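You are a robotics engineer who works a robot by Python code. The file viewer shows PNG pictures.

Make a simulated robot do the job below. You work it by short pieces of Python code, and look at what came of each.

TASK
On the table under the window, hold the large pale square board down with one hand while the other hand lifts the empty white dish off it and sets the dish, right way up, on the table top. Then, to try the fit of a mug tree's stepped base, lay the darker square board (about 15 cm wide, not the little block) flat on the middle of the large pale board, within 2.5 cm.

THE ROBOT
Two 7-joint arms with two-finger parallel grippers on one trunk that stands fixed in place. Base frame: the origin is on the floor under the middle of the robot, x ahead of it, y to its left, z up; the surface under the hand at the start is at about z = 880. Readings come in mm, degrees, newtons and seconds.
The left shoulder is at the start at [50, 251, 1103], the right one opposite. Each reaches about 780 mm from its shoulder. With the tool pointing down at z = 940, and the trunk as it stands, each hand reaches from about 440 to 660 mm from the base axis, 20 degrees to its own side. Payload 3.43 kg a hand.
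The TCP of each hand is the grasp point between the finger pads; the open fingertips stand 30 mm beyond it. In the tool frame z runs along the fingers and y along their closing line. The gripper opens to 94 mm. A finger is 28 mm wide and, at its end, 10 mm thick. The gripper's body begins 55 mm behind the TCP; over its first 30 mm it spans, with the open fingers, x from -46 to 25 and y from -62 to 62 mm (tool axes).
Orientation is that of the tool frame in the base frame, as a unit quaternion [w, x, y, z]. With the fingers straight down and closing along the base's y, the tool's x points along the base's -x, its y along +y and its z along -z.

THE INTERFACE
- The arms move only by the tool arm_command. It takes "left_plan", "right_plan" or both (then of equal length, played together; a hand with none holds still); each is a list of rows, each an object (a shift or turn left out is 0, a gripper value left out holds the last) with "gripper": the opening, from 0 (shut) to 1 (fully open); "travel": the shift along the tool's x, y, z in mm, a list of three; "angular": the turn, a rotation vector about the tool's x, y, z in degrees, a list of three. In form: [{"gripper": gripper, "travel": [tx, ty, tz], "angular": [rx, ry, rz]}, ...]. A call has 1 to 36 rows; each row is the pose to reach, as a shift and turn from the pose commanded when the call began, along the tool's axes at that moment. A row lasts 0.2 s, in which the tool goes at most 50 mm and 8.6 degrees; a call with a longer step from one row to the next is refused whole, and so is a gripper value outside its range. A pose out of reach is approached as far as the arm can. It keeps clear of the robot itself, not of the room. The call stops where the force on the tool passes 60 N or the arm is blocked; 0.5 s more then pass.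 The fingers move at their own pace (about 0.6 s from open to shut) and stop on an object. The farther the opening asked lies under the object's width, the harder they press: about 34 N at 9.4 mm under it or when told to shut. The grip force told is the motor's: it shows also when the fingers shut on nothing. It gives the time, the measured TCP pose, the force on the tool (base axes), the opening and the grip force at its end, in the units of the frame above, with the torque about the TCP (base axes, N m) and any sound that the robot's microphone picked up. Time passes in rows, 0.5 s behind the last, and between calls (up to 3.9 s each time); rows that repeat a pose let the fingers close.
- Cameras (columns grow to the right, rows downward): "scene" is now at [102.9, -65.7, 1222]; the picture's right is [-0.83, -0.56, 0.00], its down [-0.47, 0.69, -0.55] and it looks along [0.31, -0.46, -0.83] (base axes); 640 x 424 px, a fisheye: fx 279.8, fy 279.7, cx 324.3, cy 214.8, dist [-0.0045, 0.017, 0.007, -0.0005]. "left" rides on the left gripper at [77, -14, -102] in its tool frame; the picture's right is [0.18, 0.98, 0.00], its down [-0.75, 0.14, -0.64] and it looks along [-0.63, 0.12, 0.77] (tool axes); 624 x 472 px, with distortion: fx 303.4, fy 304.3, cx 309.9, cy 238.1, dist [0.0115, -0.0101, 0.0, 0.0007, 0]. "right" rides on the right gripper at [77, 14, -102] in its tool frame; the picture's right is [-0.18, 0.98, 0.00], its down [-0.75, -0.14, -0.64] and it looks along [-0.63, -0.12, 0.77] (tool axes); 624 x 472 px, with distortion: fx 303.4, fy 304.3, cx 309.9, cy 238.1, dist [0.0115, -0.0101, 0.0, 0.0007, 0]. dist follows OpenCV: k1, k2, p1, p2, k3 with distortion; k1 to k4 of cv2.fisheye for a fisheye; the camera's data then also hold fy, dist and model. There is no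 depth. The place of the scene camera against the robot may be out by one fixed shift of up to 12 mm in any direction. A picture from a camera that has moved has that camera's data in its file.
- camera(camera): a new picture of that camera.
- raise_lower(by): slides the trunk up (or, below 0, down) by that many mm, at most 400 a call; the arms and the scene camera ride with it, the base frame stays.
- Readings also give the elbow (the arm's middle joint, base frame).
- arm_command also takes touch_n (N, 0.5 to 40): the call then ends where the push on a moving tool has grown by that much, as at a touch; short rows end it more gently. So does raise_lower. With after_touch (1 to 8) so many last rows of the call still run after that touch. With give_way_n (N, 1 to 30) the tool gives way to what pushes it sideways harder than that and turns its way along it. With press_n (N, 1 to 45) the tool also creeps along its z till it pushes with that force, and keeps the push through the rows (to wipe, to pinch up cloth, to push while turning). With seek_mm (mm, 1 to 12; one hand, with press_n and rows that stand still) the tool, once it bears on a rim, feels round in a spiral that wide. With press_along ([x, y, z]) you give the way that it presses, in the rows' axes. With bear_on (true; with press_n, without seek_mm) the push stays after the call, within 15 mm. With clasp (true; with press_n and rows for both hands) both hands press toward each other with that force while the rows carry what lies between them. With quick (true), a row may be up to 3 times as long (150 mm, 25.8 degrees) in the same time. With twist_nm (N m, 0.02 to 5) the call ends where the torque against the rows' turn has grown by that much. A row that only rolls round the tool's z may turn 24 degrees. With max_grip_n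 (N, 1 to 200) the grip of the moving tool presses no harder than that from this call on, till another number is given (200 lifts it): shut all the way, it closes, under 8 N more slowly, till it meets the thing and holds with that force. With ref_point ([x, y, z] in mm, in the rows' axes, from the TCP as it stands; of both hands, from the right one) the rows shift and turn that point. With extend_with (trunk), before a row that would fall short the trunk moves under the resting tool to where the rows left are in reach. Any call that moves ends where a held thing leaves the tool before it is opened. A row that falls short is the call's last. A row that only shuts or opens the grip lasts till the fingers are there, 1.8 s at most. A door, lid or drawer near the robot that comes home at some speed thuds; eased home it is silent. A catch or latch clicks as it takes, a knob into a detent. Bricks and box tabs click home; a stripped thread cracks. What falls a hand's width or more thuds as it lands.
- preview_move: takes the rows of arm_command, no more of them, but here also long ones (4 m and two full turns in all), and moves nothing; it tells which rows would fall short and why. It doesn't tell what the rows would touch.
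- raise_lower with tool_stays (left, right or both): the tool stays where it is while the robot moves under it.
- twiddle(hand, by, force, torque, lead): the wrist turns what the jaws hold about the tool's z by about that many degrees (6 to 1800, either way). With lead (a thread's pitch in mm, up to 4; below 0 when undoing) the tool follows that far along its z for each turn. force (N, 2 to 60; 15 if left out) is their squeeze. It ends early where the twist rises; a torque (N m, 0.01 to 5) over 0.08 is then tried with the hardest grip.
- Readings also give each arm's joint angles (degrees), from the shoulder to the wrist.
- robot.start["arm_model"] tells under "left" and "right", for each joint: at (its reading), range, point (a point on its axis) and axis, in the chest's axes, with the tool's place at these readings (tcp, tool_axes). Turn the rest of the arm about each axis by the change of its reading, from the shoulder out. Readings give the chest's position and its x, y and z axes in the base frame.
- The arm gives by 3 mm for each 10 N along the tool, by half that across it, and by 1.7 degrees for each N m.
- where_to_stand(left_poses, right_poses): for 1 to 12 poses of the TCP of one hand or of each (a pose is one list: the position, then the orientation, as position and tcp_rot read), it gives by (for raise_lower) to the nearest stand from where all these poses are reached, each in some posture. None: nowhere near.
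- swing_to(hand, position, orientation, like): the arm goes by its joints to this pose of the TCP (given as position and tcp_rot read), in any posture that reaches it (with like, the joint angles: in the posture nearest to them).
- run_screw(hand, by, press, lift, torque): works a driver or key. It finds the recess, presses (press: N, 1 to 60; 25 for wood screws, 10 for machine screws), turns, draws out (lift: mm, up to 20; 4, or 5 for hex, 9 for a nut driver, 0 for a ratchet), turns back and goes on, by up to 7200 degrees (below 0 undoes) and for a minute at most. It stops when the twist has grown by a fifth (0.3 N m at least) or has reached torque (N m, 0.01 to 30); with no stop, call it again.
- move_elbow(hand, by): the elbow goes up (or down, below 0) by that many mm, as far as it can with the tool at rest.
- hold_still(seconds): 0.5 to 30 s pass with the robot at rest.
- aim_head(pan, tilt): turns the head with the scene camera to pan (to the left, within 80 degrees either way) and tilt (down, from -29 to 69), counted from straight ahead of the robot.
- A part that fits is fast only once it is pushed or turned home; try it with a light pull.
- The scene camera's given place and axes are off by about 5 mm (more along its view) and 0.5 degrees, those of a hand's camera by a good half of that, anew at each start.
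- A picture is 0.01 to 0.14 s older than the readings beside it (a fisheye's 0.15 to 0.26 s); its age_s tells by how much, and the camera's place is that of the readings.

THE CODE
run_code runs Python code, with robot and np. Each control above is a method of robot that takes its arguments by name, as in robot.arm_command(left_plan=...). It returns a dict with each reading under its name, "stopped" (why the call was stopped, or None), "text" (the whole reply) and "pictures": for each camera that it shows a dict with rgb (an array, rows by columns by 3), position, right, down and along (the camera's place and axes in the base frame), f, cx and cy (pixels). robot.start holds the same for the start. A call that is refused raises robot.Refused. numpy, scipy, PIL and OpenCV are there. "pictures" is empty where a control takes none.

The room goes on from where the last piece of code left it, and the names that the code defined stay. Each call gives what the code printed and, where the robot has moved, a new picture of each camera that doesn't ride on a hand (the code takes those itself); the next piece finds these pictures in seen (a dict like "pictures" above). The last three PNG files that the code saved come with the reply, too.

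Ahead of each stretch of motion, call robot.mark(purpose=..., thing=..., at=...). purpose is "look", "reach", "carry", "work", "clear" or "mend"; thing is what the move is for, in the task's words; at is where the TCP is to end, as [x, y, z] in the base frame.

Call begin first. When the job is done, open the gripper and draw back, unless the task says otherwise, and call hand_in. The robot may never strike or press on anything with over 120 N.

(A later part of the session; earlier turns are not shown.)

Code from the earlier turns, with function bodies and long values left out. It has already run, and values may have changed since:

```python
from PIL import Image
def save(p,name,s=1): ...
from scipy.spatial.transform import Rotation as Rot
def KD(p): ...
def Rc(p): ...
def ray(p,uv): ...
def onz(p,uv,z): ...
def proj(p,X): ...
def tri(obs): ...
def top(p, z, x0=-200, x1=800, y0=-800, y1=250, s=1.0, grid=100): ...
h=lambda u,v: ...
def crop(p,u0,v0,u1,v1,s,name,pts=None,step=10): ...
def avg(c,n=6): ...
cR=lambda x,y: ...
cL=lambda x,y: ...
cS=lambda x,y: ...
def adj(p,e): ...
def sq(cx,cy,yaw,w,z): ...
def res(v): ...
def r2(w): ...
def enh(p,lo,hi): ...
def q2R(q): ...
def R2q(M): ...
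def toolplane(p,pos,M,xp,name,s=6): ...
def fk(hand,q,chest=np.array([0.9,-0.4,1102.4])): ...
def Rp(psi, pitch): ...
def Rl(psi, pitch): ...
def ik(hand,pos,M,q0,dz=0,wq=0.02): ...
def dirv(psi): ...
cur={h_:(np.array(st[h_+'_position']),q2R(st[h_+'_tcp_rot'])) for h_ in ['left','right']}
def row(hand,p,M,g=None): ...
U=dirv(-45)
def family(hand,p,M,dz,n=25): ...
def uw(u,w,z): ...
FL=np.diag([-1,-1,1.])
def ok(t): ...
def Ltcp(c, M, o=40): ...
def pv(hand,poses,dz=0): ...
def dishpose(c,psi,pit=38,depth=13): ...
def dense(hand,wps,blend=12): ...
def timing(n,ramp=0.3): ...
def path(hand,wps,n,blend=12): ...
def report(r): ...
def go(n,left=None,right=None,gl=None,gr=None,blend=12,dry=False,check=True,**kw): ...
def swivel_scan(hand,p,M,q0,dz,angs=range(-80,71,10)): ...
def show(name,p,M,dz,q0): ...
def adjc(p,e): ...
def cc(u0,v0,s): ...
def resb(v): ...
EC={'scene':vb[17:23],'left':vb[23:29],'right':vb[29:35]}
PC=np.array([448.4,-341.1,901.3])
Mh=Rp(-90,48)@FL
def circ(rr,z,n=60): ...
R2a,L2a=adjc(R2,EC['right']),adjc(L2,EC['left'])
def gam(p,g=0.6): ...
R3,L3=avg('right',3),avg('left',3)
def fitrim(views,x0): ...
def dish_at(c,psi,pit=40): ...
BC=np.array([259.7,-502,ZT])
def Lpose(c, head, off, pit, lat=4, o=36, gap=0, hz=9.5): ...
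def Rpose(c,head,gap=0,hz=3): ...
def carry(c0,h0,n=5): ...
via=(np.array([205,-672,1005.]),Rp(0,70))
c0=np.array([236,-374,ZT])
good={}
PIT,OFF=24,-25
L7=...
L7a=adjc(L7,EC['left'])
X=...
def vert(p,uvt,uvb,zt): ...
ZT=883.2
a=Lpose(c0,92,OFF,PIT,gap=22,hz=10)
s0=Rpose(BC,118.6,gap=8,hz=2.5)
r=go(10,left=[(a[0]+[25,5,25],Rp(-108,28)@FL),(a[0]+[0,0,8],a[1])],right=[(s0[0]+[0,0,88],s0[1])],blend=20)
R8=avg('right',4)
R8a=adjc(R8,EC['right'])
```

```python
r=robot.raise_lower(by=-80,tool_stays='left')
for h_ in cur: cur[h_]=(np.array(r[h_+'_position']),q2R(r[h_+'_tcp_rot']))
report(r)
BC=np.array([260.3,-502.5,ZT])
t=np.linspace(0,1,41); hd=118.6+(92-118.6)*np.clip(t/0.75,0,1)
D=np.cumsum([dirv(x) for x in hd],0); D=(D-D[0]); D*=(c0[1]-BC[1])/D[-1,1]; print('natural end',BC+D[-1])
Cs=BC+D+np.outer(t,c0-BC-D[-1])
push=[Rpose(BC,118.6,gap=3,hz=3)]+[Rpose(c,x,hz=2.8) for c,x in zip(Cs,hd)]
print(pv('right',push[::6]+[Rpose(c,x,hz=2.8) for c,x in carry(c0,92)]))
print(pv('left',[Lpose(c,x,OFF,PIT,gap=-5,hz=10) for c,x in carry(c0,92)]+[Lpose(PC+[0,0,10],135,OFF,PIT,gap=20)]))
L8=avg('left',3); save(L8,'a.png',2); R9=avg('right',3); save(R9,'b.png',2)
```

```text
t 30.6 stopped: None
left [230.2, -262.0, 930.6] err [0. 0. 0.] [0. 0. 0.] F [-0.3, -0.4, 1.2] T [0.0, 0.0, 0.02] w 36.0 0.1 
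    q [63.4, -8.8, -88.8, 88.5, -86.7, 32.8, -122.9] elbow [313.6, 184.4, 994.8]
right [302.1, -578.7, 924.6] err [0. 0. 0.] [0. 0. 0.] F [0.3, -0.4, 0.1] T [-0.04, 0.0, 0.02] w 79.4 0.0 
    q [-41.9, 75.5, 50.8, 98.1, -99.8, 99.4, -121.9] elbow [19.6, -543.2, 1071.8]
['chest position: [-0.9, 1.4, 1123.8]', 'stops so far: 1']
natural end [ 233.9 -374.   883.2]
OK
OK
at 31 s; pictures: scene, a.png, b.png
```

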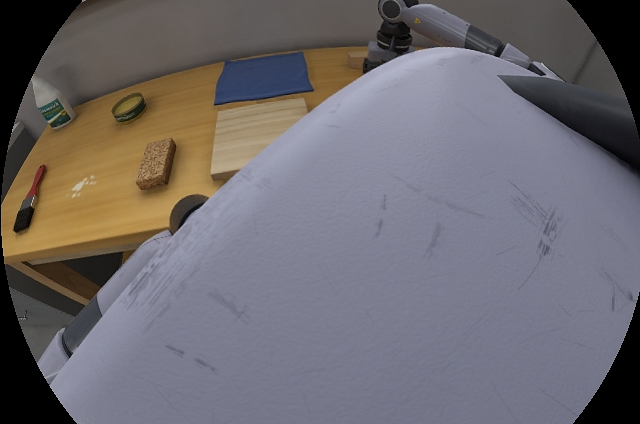

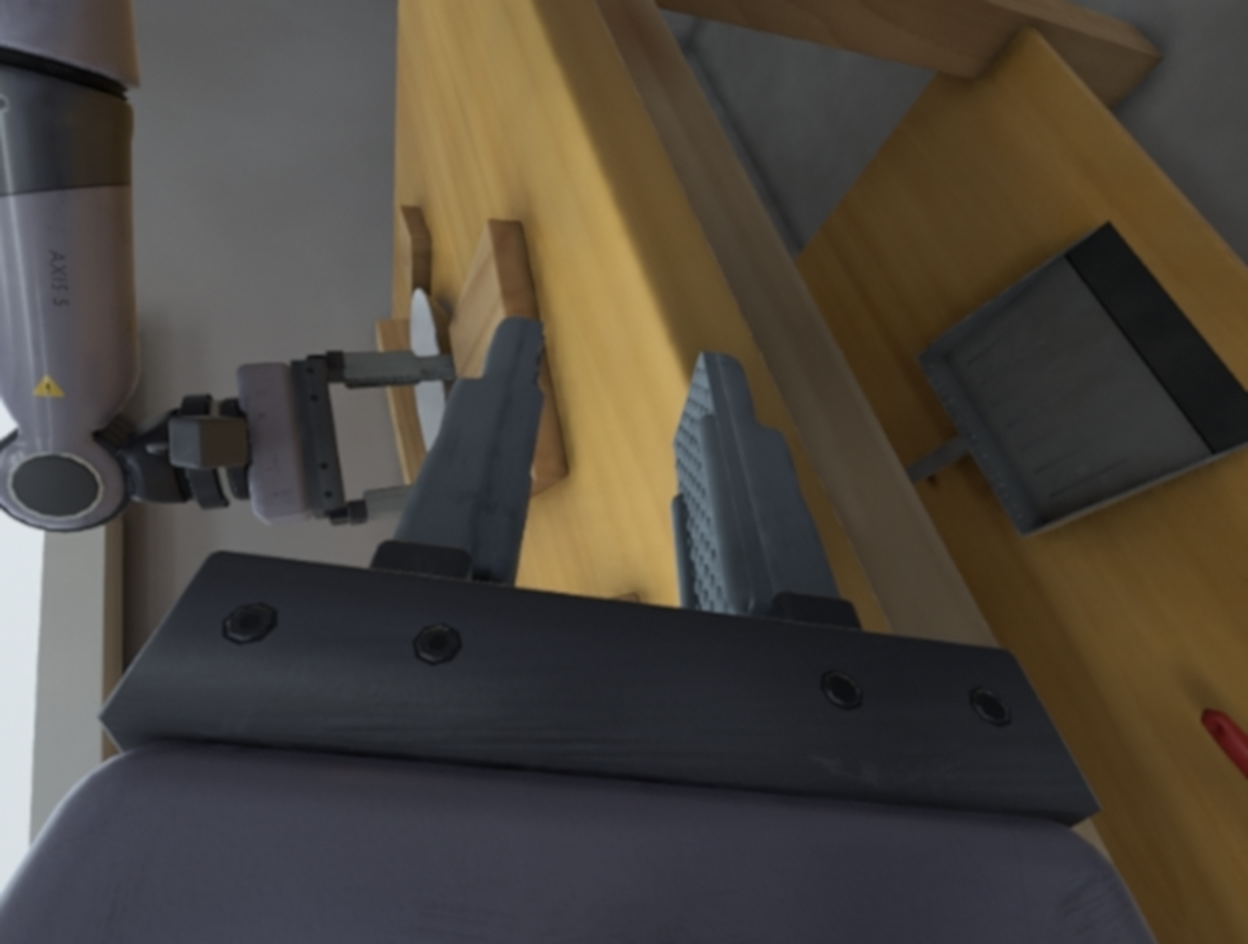

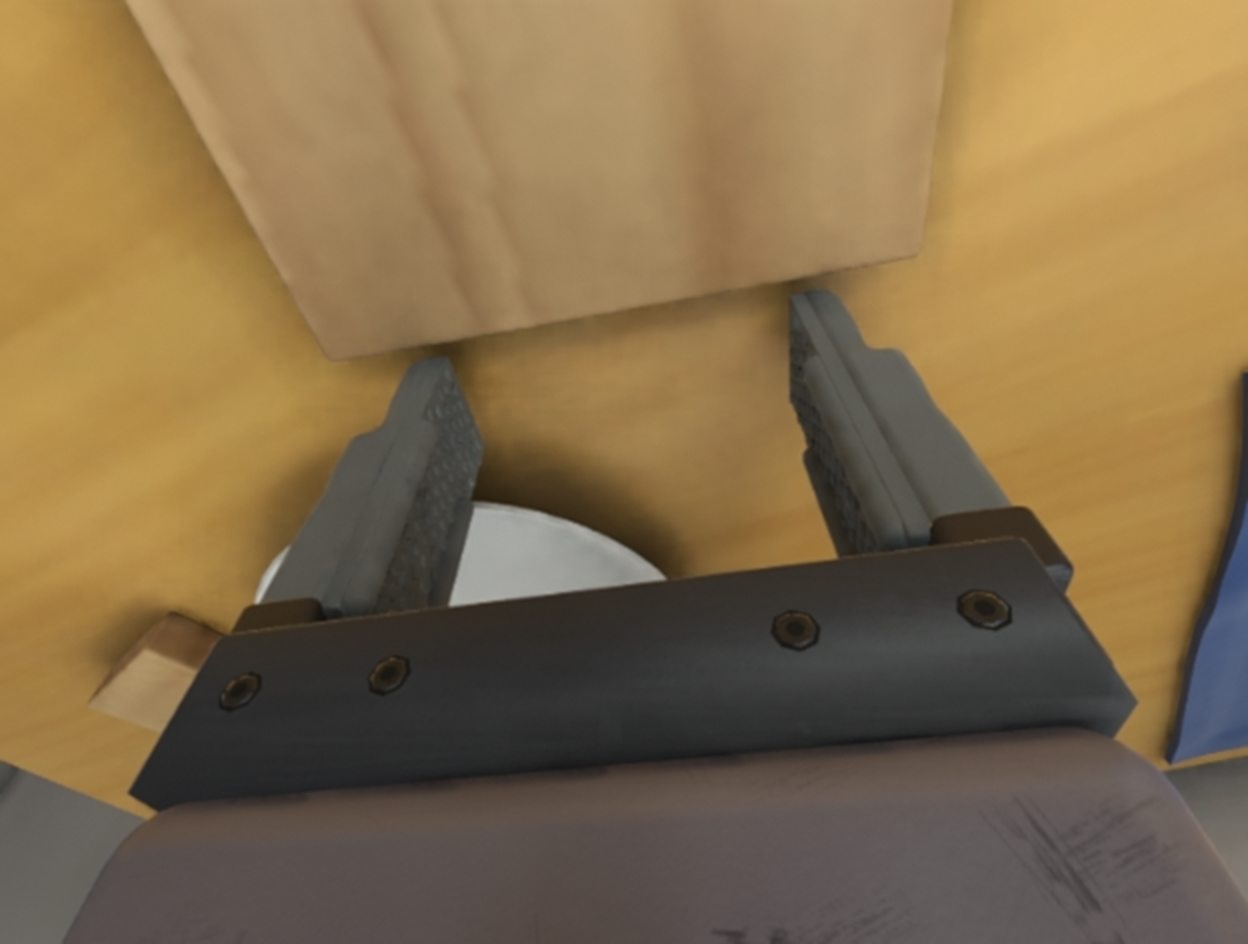

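```python
robot.mark(purpose='work',thing='darker square board',at=[float(x) for x in push[-1][0]])
r=go(20,right=push,blend=4)
L9=avg('left',3); R10=avg('right',3); L9a=adjc(L9,EC['left']); R10a=adjc(R10,EC['right'])
X=np.r_[sq(c0[0],c0[1],47,132,900.3),sq(c0[0],c0[1],47,132,ZT)]
crop(L9a,0,0,624,472,2,'a.png',proj(L9a,X),20); crop(R10a,0,0,624,472,2,'b.png',proj(R10a,X),20)
```

```text
t 34.8 stopped: None
left [230.0, -262.1, 929.7] err [-0.2 -0.1 -0.9] [0. 0. 0.] F [-0.6, -0.3, -0.7] T [0.0, 0.0, 0.01] w 36.0 0.0 
    q [63.3, -8.8, -88.8, 88.5, -86.6, 32.7, -123.1] elbow [308.9, 184.6, 994.3]
right [238.4, -455.0, 915.7] err [-0.4 -1.  -0.3] [-0.   0.2  0.1] F [-0.2, -0.7, 0.4] T [-0.04, 0.01, 0.02] w 79.4 0.0 
    q [-42.3, 61.2, 52.4, 131.1, -102.1, 108.3, -74.4] elbow [-26.4, -519.6, 1020.1]
["right joints allow a turn about the tool's z of: [240.0, -100.0]", 'chest position: [-0.9, 1.4, 1123.9]', 'stops so far: 1']
at 35 s; pictures: scene, a.png, b.png
```

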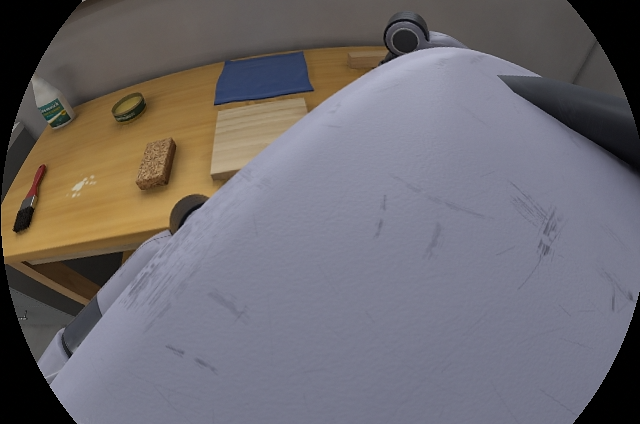

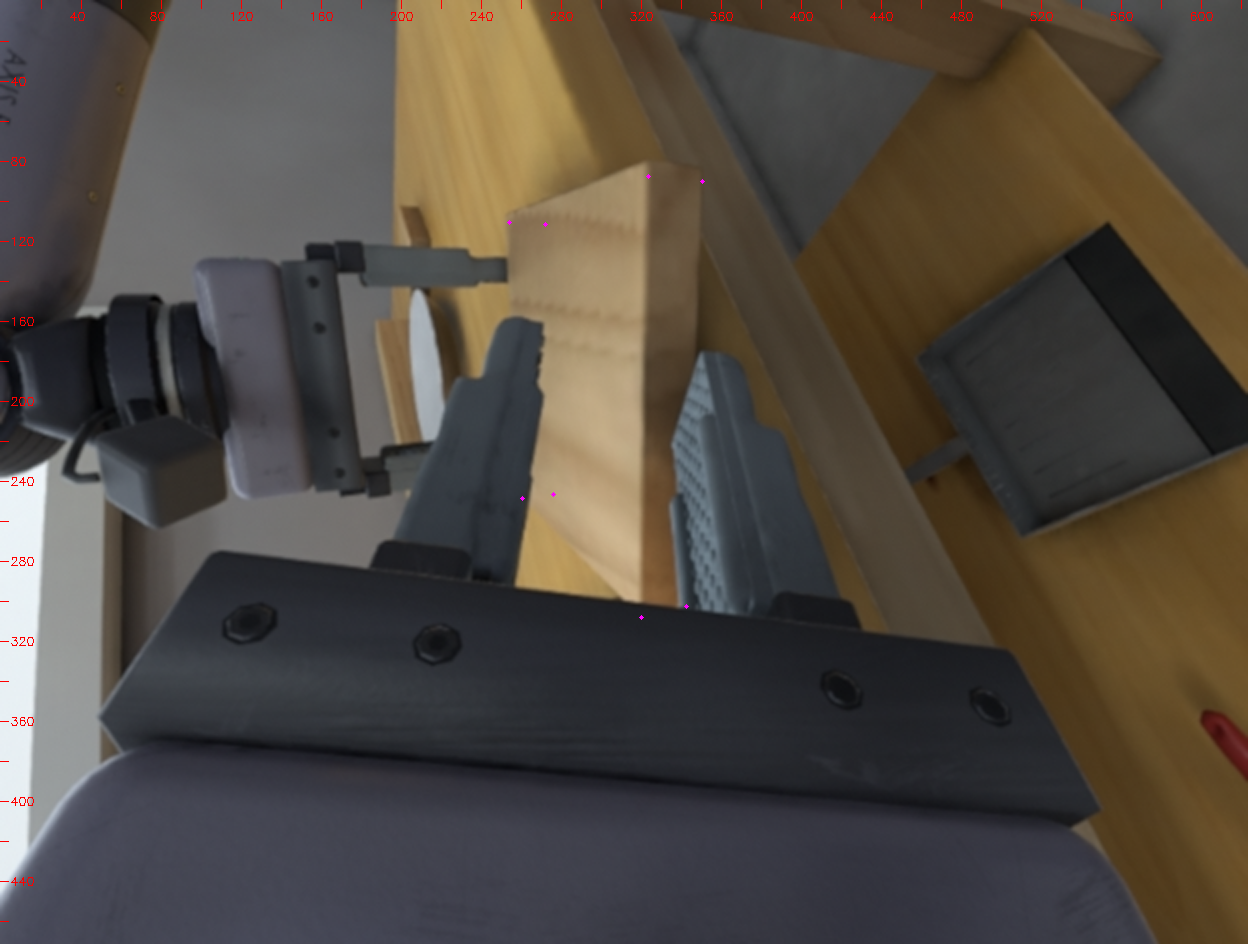

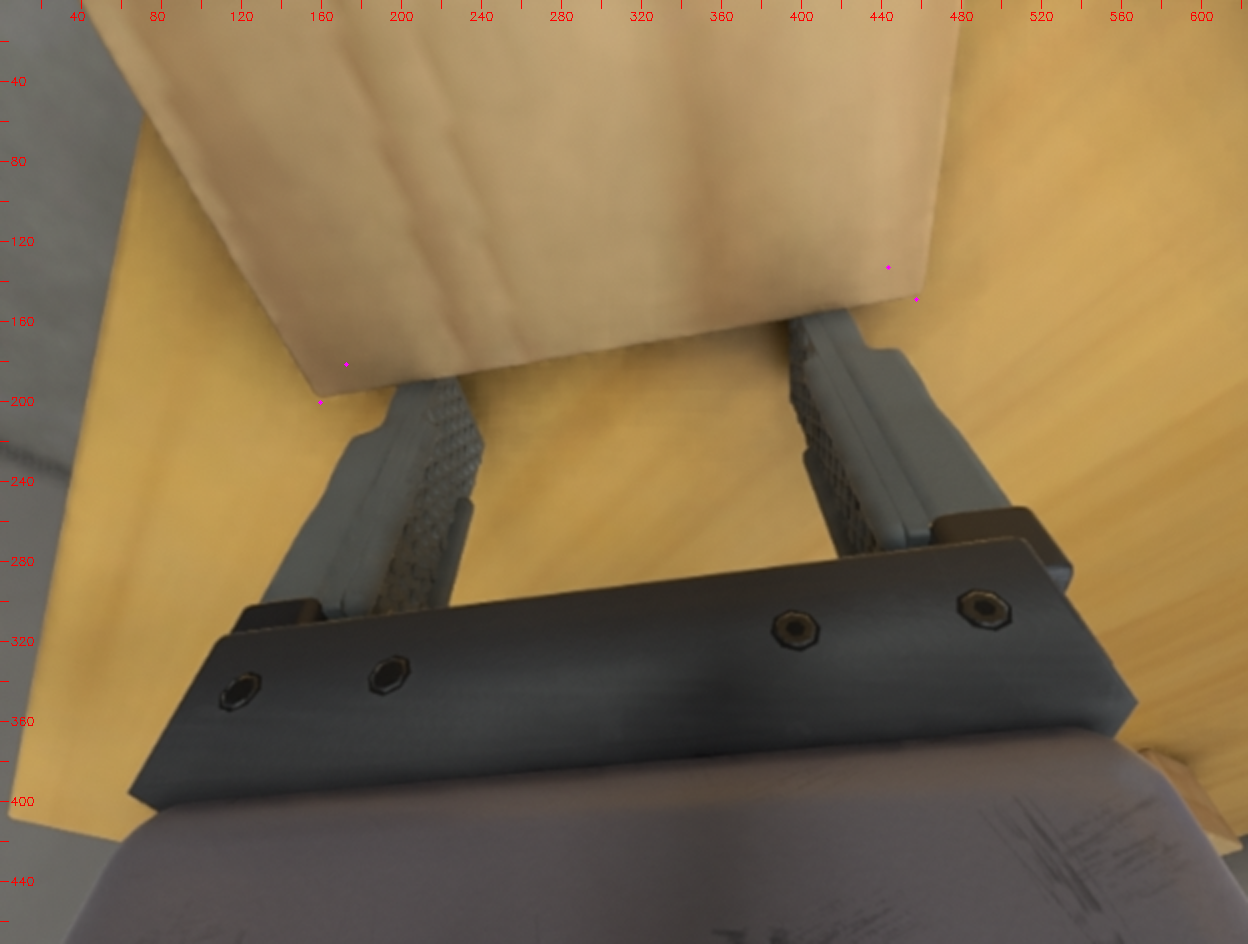

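```python
c1=np.array([235.2,-373.2,ZT])
aL=Lpose(c1,92,OFF,PIT,gap=0,hz=10,lat=2)
robot.mark(purpose='reach',thing='darker square board',at=[float(x) for x in aL[0]])
rows=[row('left',*Lpose(c1,92,OFF,PIT,gap=g_,hz=z_,lat=2)) for g_,z_ in [(19,15.5),(15,12.5),(10.5,10.5),(6,10),(3,10),(1,10),(-1,10),(-3,10),(-5,10),(-7,10)]]
print(robot.preview_move(left_plan=rows)['text'])
r=robot.arm_command(left_plan=rows,touch_n=3)
cur['left']=(np.array(r['left_position']),aL[1]); report(r)
print('left rel. nominal contact',cur['left'][0]-aL[0])
L10=avg('left',3); R11=avg('right',3); save(L10,'a.png',2); save(R11,'b.png',2)
```

```text
every row is in reach
t 36.9 stopped: stopped in row 8 (left hand): the force on the tool changed by as much as was asked; the commanded pose now lies on the row's line, as far along as the tool got
left [229.0, -281.9, 921.1] err [0. 0. 0.] [-0.1  0.  -0.1] F [-0.3, 0.4, -0.2] T [0.02, -0.03, 0.0] w 36.0 0.4 
    q [61.7, -12.7, -88.9, 82.8, -85.5, 33.0, -126.3] elbow [304.1, 165.5, 988.9]
right [238.5, -455.3, 915.4] err [-0.3 -1.3 -0.6] [0.1 0.1 0.1] F [0.3, 0.3, 0.4] T [-0.03, 0.0, 0.01] w 79.4 0.1 
    q [-42.3, 61.1, 52.4, 131.0, -102.2, 108.2, -74.5] elbow [-28.2, -518.1, 1017.1]
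["left joints allow a turn about the tool's z of: [40.0, -340.0]", 'chest position: [-0.9, 1.4, 1123.9]', 'stops so far: 1', "stopped in row 8 (left hand): the force on the tool changed by as much as was asked; the commanded pose now lies on the row's line, as far along as the tool got"]
left rel. nominal contact [-0.9  1.3 -0.7]
at 37 s; pictures: scene, a.png, b.png
```

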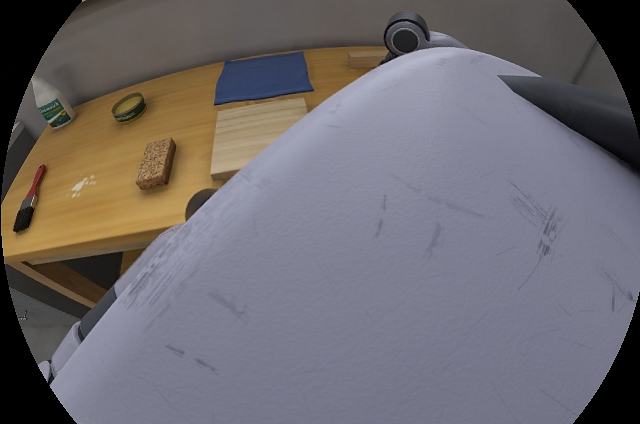

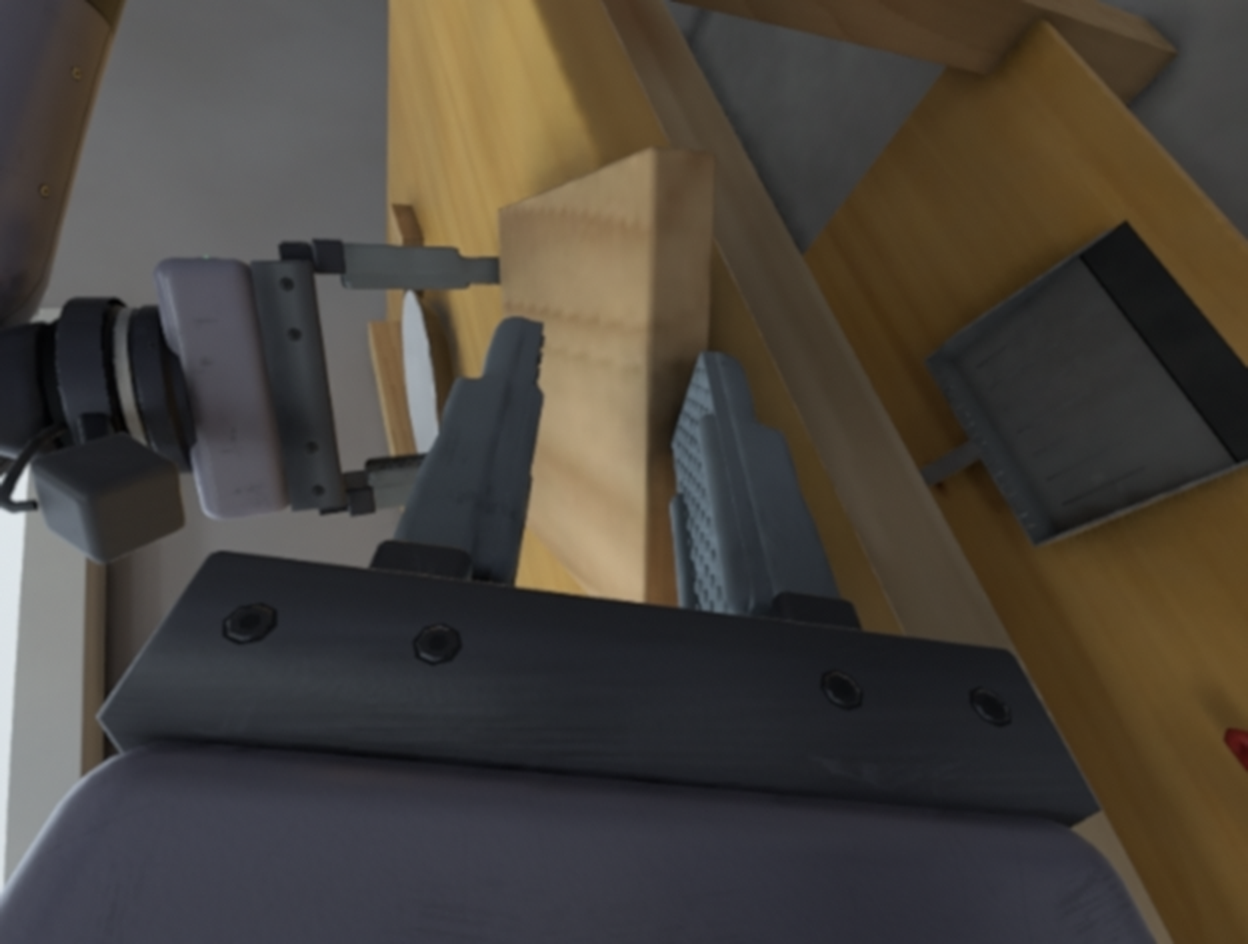

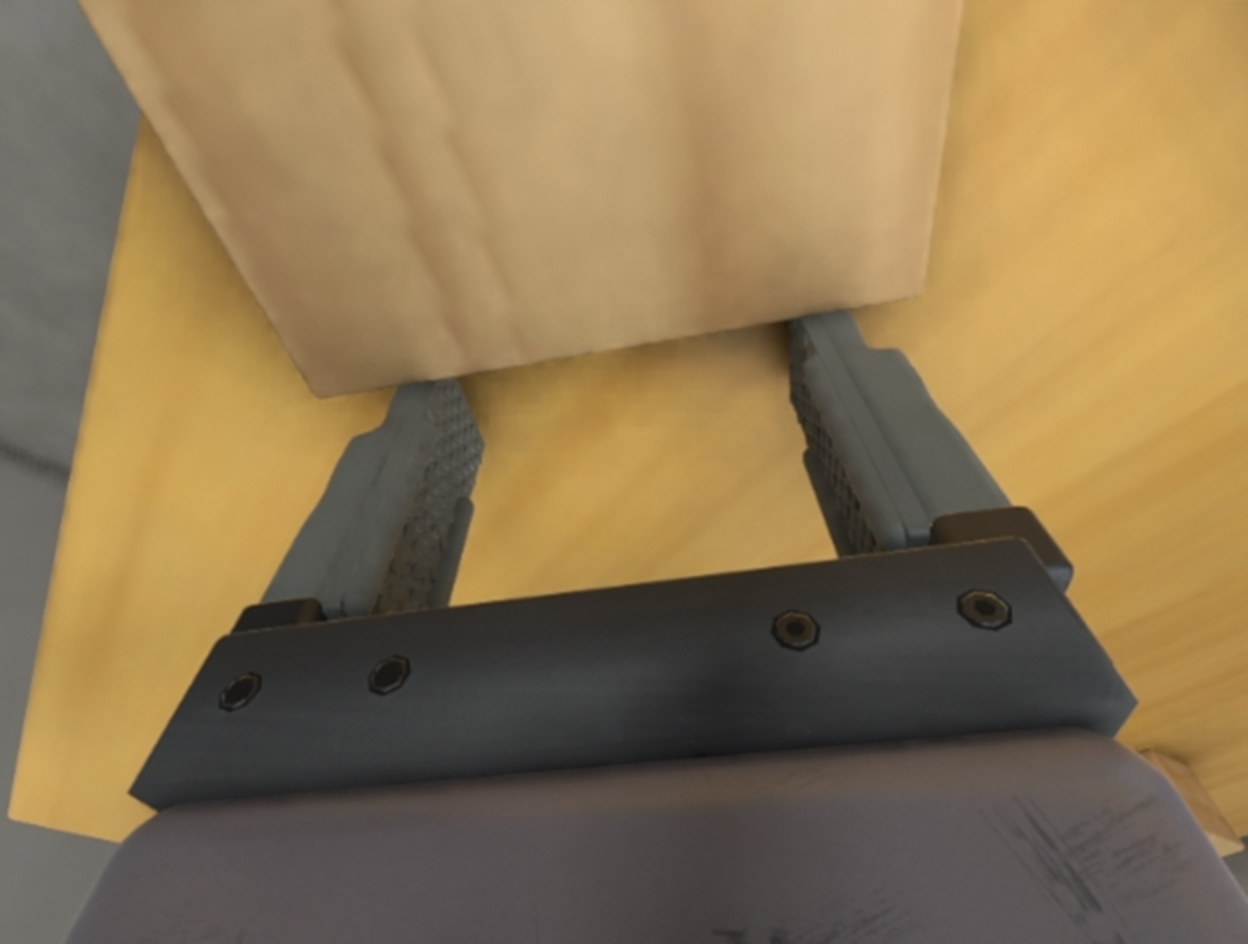

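```python
refw=np.array([c1[0],c1[1],918.])
def refp(): return [float(x) for x in cur['right'][1].T@(refw-cur['right'][0])]
robot.mark(purpose='carry',thing='darker square board',at=[float(x) for x in Rpose(PC,135)[0]])
still=[{'travel':[0,0,0]}]*3
r=robot.arm_command(left_plan=still,right_plan=still,press_n=14,clasp=True,ref_point=refp())
report(r)
q_=robot.camera(camera='left'); print(q_['text'][:600]); save(q_['pictures']['left'],'a.png',2)
```

```text
t 37.7 stopped: None
left [230.4, -282.4, 921.2] err [ 1.4 -0.5  0.1] [ 0.5  0.1 -0.1] F [-1.6, 12.0, 2.5] T [0.33, 0.05, 0.04] w 36.2 1.4 
    q [62.0, -13.0, -88.8, 82.4, -85.3, 33.6, -126.0] elbow [302.3, 163.1, 991.6]
right [238.5, -454.7, 916.0] err [-0.3 -0.7  0. ] [-0.7  0.1 -0.2] F [-0.6, -13.2, 0.1] T [-0.25, -0.01, 0.07] w 79.4 0.4 
    q [-42.3, 61.4, 52.2, 131.5, -102.7, 108.3, -73.7] elbow [-26.4, -520.1, 1022.5]
["left joints allow a turn about the tool's z of: [40.0, -300.0]", "right joints allow a turn about the tool's z of: [240.0, -100.0]", 'chest position: [-1.1, 1.5, 1123.9]', 'stops so far: 1']
taken
at 38 s; pictures: scene, a.png
```

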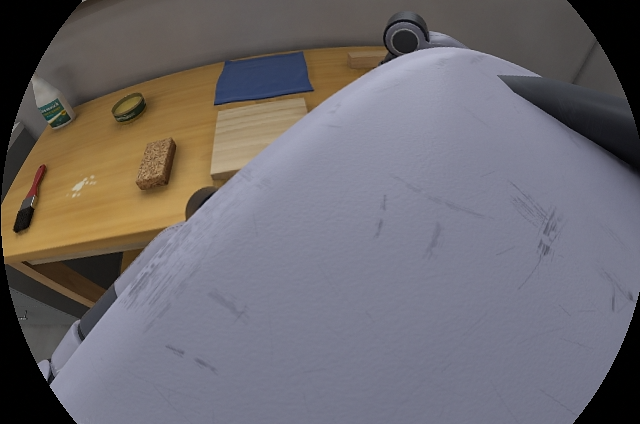

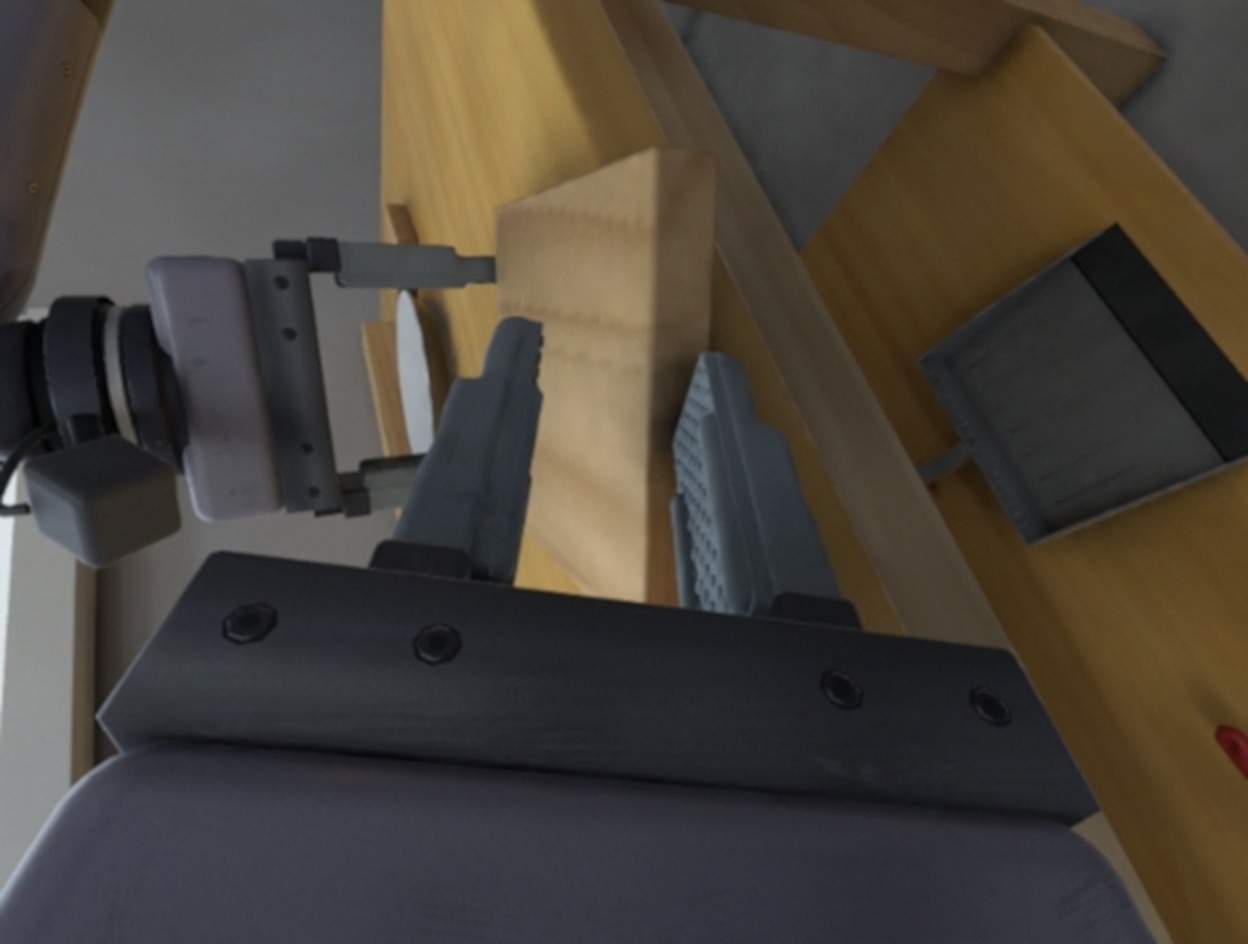

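```python
def both(steps):
    out={}
    for h_ in cur:
        M=cur[h_][1]
        out[h_+'_plan']=[{'travel':[float(x) for x in M.T@np.array(d,float)],'angular':[float(x) for x in M.T@[0,0,a_]]} for d,a_ in steps]
    return out
for h_ in cur: cur[h_]=(np.array(r[h_+'_position']),cur[h_][1])
pl=both([([0,0,z],0) for z in (2,7,15,23,28,30)])
print(robot.preview_move(**pl)['text'])
r=robot.arm_command(**pl,press_n=14,clasp=True,ref_point=refp())
for h_ in cur: cur[h_]=(cur[h_][0]+[0,0,30],cur[h_][1])
refw=refw+[0,0,30]
report(r)
L11=avg('left',2); R12=avg('right',2); L11a=adjc(L11,EC['left']); R12a=adjc(R12,EC['right'])
X=np.r_[sq(c1[0],c1[1],47,132,930.3),sq(c1[0],c1[1],47,132,ZT+30)]
crop(L11a,0,0,624,472,2,'a.png',proj(L11a,X),20); crop(R12a,0,0,624,472,2,'b.png',proj(R12a,X),20)
```

```text
every row is in reach
t 39.2 stopped: None
left [231.4, -283.2, 947.4] err [ 1.  -0.8 -3.8] [ 1.2 -0.1 -0.2] F [-1.2, 13.8, -0.3] T [0.45, -0.02, 0.09] w 36.7 3.4 
    q [65.9, -13.3, -87.3, 84.4, -85.9, 34.9, -120.9] elbow [310.2, 163.6, 1010.5]
right [238.6, -454.6, 946.1] err [0.1 0.1 0.1] [-0.9  0.1 -0.2] F [0.1, -14.1, -1.0] T [-0.4, -0.02, 0.02] w 79.4 0.2 
    q [-39.9, 63.6, 56.1, 131.7, -97.9, 113.0, -71.7] elbow [-17.1, -526.5, 1025.6]
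["left joints allow a turn about the tool's z of: [50.0, -330.0]", "right joints allow a turn about the tool's z of: [240.0, -100.0]", 'chest position: [-0.8, 1.3, 1123.9]', 'stops so far: 1']
at 39 s; pictures: scene, a.png, b.png
```

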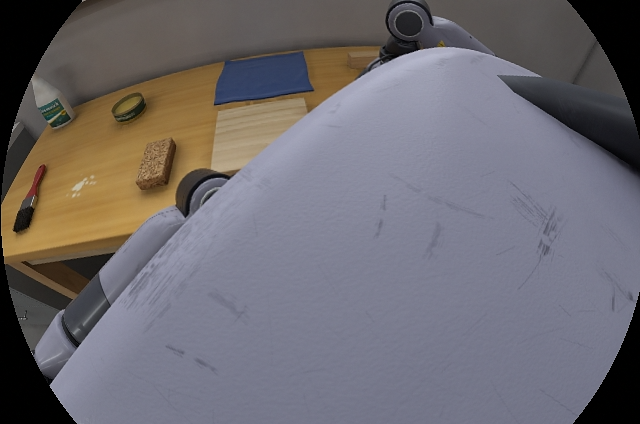

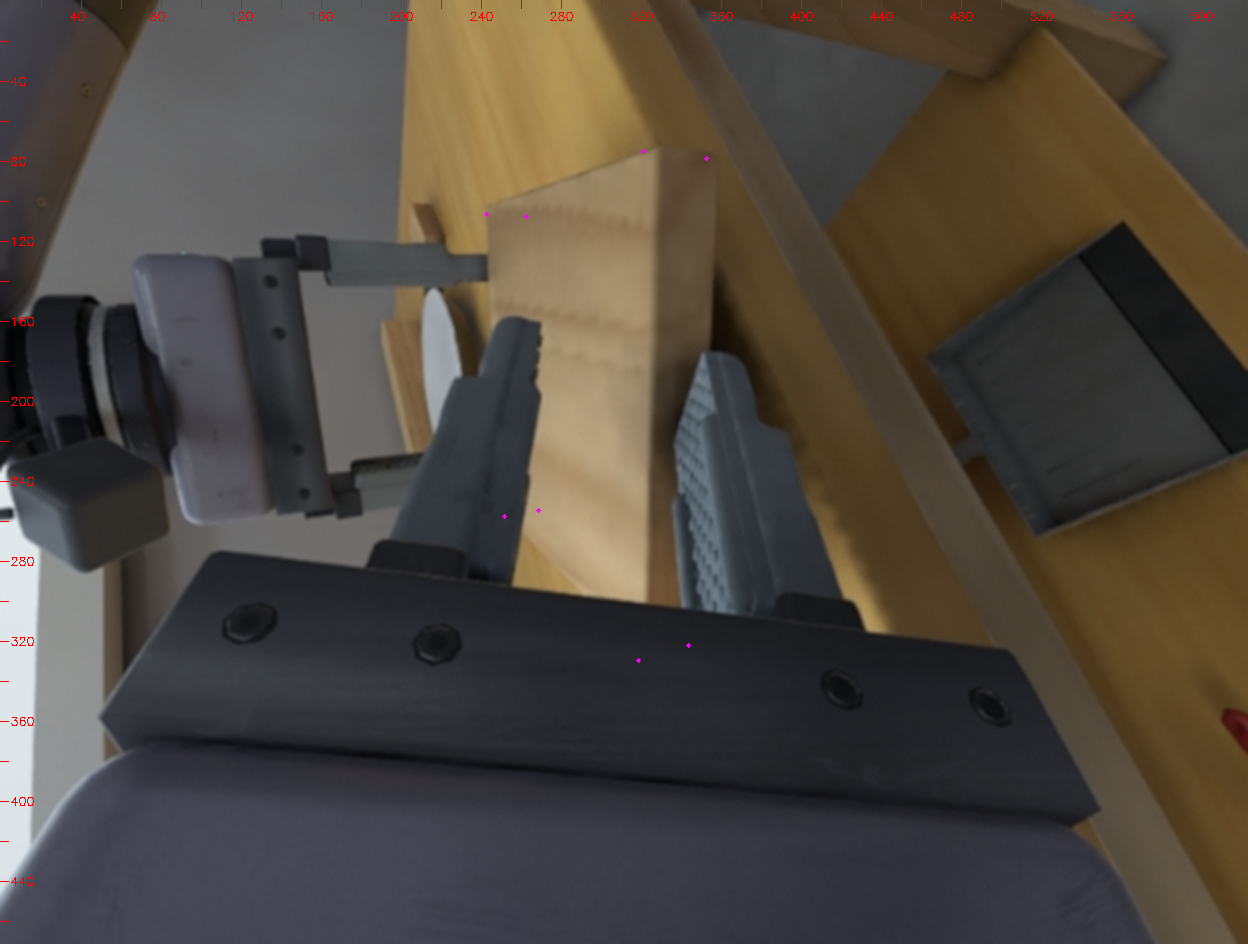

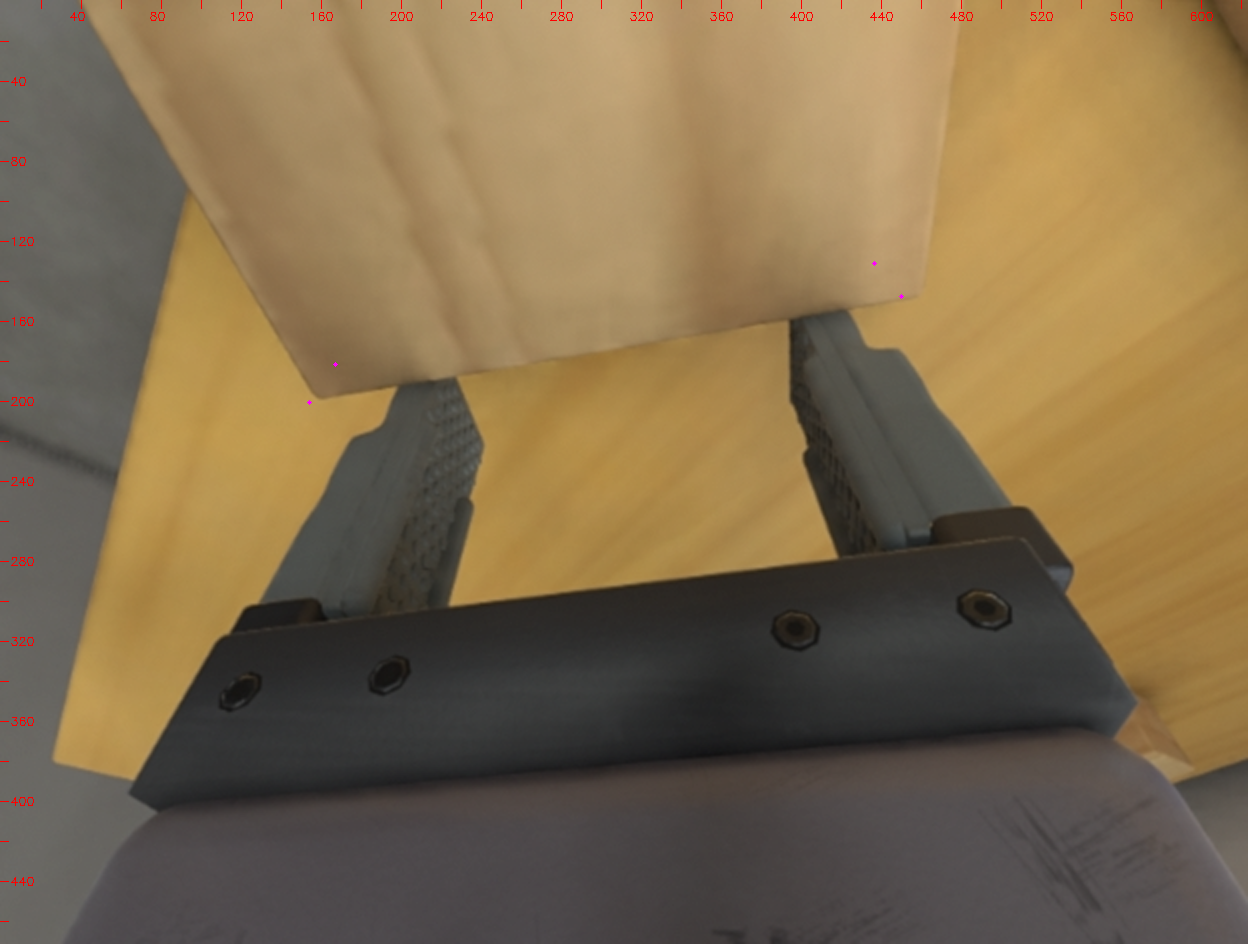

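```python
for h_ in cur: cur[h_]=(np.array(r[h_+'_position']),cur[h_][1])
refw=np.array([236.2,-373.6,947.])
sh=np.r_[PC[:2]-refw[:2],0]; ang=42.9
fr=timing(18)
pl=both([(sh*f_,ang*f_) for f_ in fr])
for i,rw in enumerate(pl['left_plan']):
    rw['travel']=[float(x) for x in np.array(rw['travel'])+cur['left'][1].T@[0,0,3.5*min(1,(i+1)/3)]]
try: t=robot.preview_move(**pl,ref_point=refp())['text']
except Exception as e: t='ERR '+str(e)
print(t)
if t.startswith('every'):
    r=robot.arm_command(**pl,press_n=14,clasp=True,ref_point=refp())
    Z=Rot.from_rotvec([0,0,np.radians(ang)]).as_matrix()
    for h_ in cur: cur[h_]=(refw+sh+Z@(cur[h_][0]-refw)+[0,0,3.5*(h_=='left')],Z@cur[h_][1])
    refw=refw+sh
    report(r)
    L12=avg('left',2); R13=avg('right',2); L12a=adjc(L12,EC['left']); R13a=adjc(R13,EC['right'])
    X=np.r_[sq(PC[0],PC[1],0,132,930.3),sq(PC[0],PC[1],0,132,ZT+30),sq(PC[0],PC[1],0,191.2,900.5)]
    crop(L12a,0,0,624,472,2,'a.png',proj(L12a,X),20); crop(R13a,0,0,624,472,2,'b.png',proj(R13a,X),20)
```

```text
every row is in reach
t 43.1 stopped: None
left [385.7, -279.6, 953.1] err [ 1.6 -1.2  2.2] [ 0.6  0.9 -0.3] F [-9.4, 10.3, -0.9] T [0.33, 0.32, 0.07] w 36.7 3.4 
    q [60.6, -12.6, -79.1, 81.4, -146.6, 40.0, -62.3] elbow [299.4, 167.0, 987.8]
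right [509.6, -398.8, 946.0] err [ 3.5  0.3 -0.1] [-0.7 -0.6 -0.3] F [9.3, -10.7, -1.2] T [-0.14, -0.16, 0.03] w 79.4 0.1 
    q [-60.6, 131.2, 44.2, 78.4, -66.7, 72.5, -116.1] elbow [236.8, -466.8, 1212.6]
["left joints allow a turn about the tool's z of: [170.0, -10.0]", "right joints allow a turn about the tool's z of: [300.0, -50.0]", 'chest position: [-0.7, 1.4, 1123.9]', 'stops so far: 1']
at 43 s; pictures: scene, a.png, b.png
```

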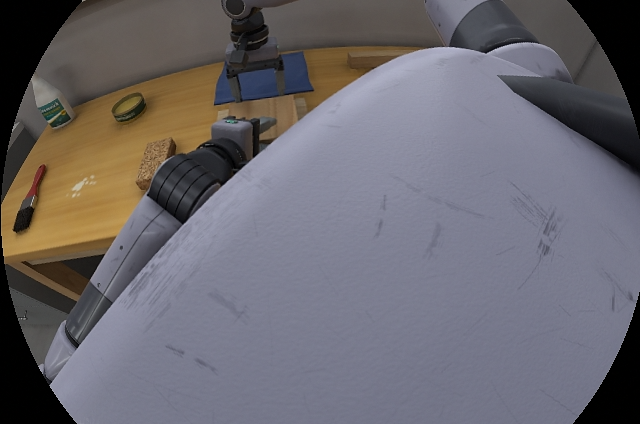

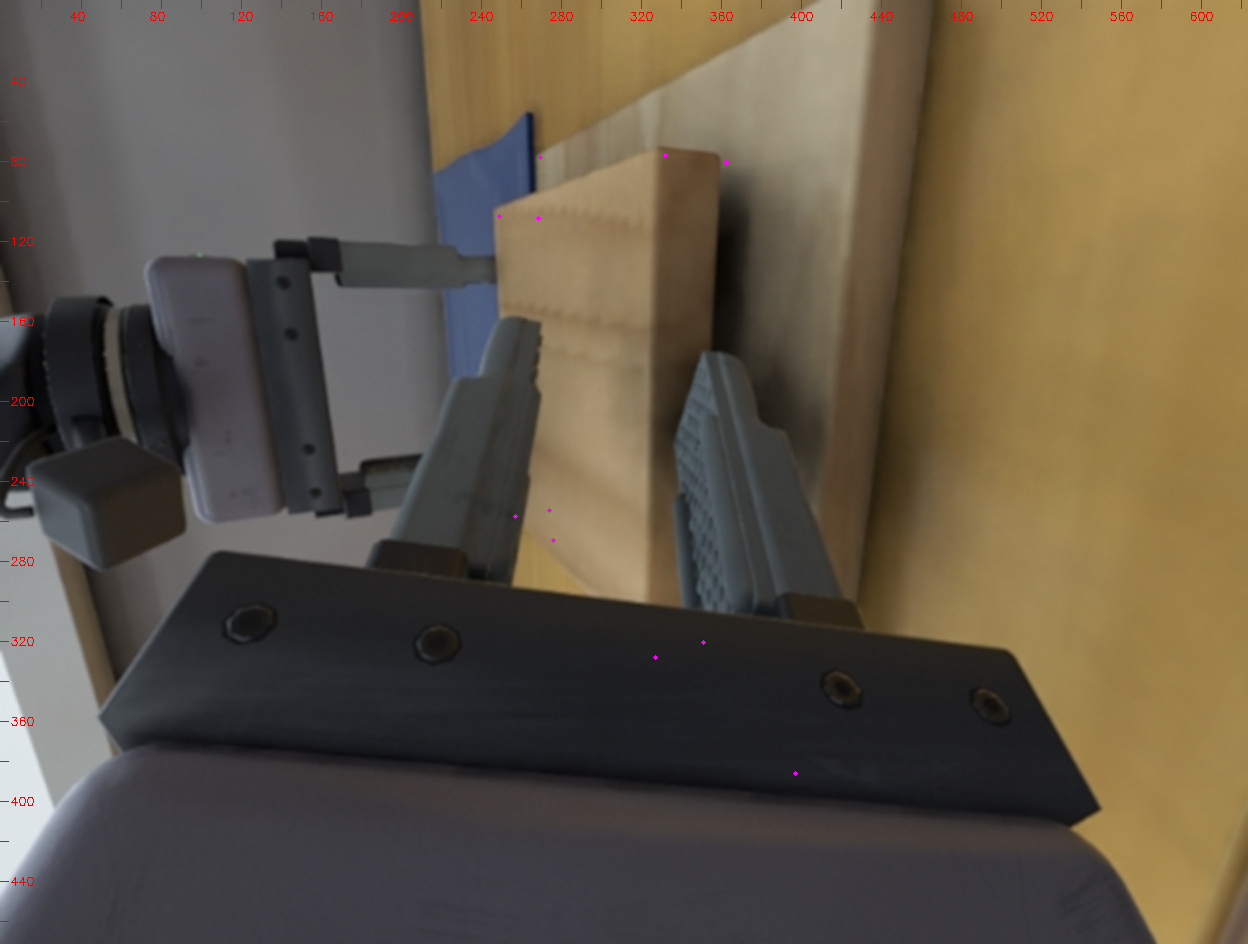

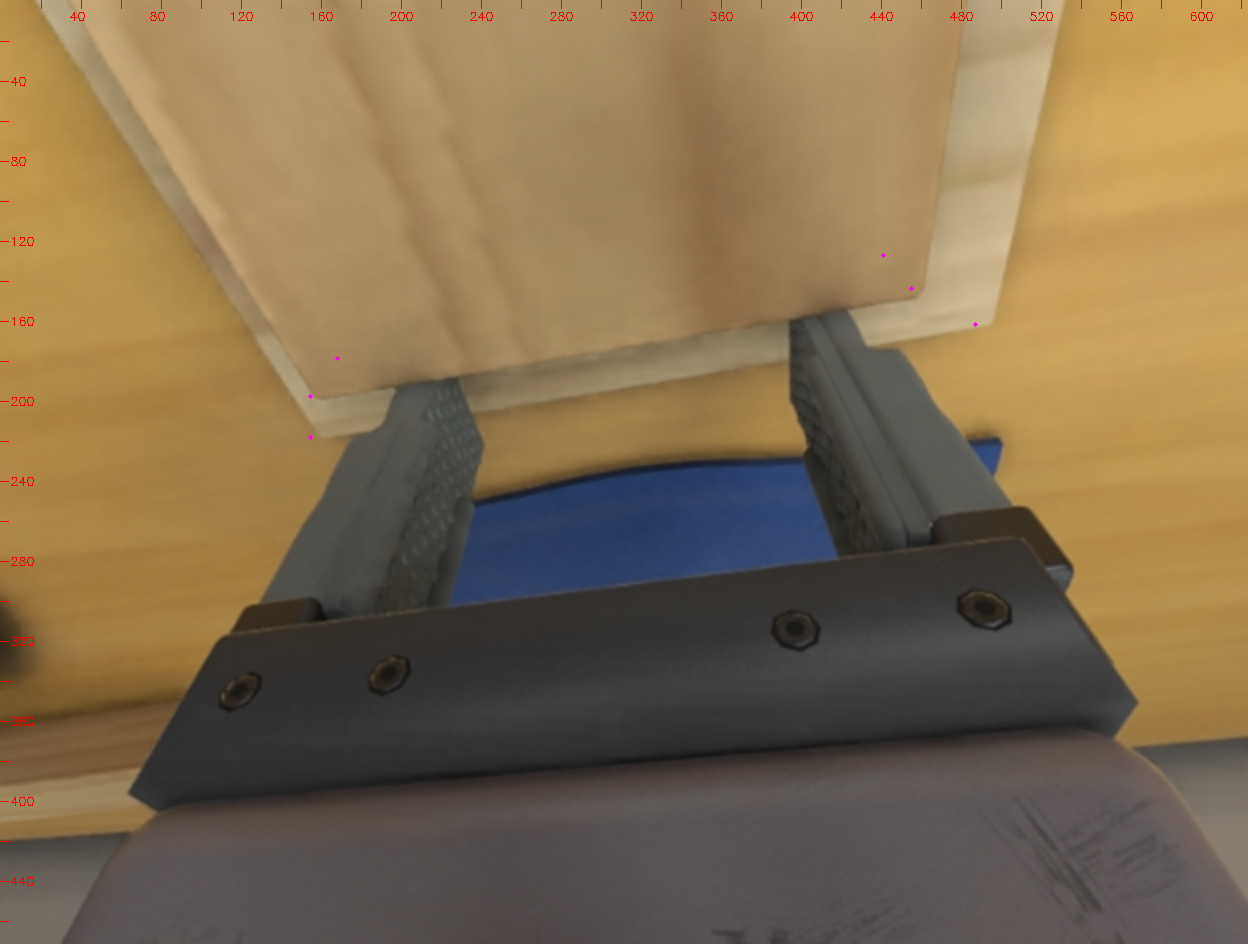

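```python
for h_ in cur: cur[h_]=(np.array(r[h_+'_position']),cur[h_][1])
dv={'left':-1.5*U+[0,0,-15.4],'right':-1.5*U+[0,0,-13.5]}
fr=[.1,.35,.62,.82,.94,1]
pl={h_+'_plan':[{'travel':[float(x) for x in cur[h_][1].T@(dv[h_]*f_)]} for f_ in fr] for h_ in cur}
t=robot.preview_move(**pl)['text']; print(t)
if t.startswith('every'):
    r=robot.arm_command(**pl,press_n=14,clasp=True,ref_point=refp())
    for h_ in cur: cur[h_]=(cur[h_][0]+dv[h_],cur[h_][1])
    report(r)
    L13=avg('left',2); R14=avg('right',2); save(L13,'a.png',2); save(R14,'b.png',2)
```

```text
every row is in reach
t 44.6 stopped: None
left [386.1, -277.4, 940.9] err [1.5 1.1 3.2] [ 0.5  0.5 -0.2] F [-9.7, 10.9, 2.2] T [0.24, 0.2, 0.05] w 36.5 1.4 
    q [59.0, -12.1, -79.9, 80.9, -148.1, 38.3, -62.4] elbow [298.6, 168.9, 979.0]
right [506.8, -397.4, 936.0] err [-1.7  0.3  3.5] [-0.7 -0.8 -0.2] F [9.5, -10.4, 2.8] T [-0.26, -0.03, 0.04] w 79.4 0.6 
    q [-61.8, 131.4, 43.8, 78.6, -67.0, 70.9, -115.9] elbow [238.6, -465.5, 1206.8]
["left joints allow a turn about the tool's z of: [170.0, -10.0]", "right joints allow a turn about the tool's z of: [300.0, -50.0]", 'chest position: [-1.3, 1.7, 1124.0]', 'stops so far: 1']
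at 45 s; pictures: scene, a.png, b.png
```

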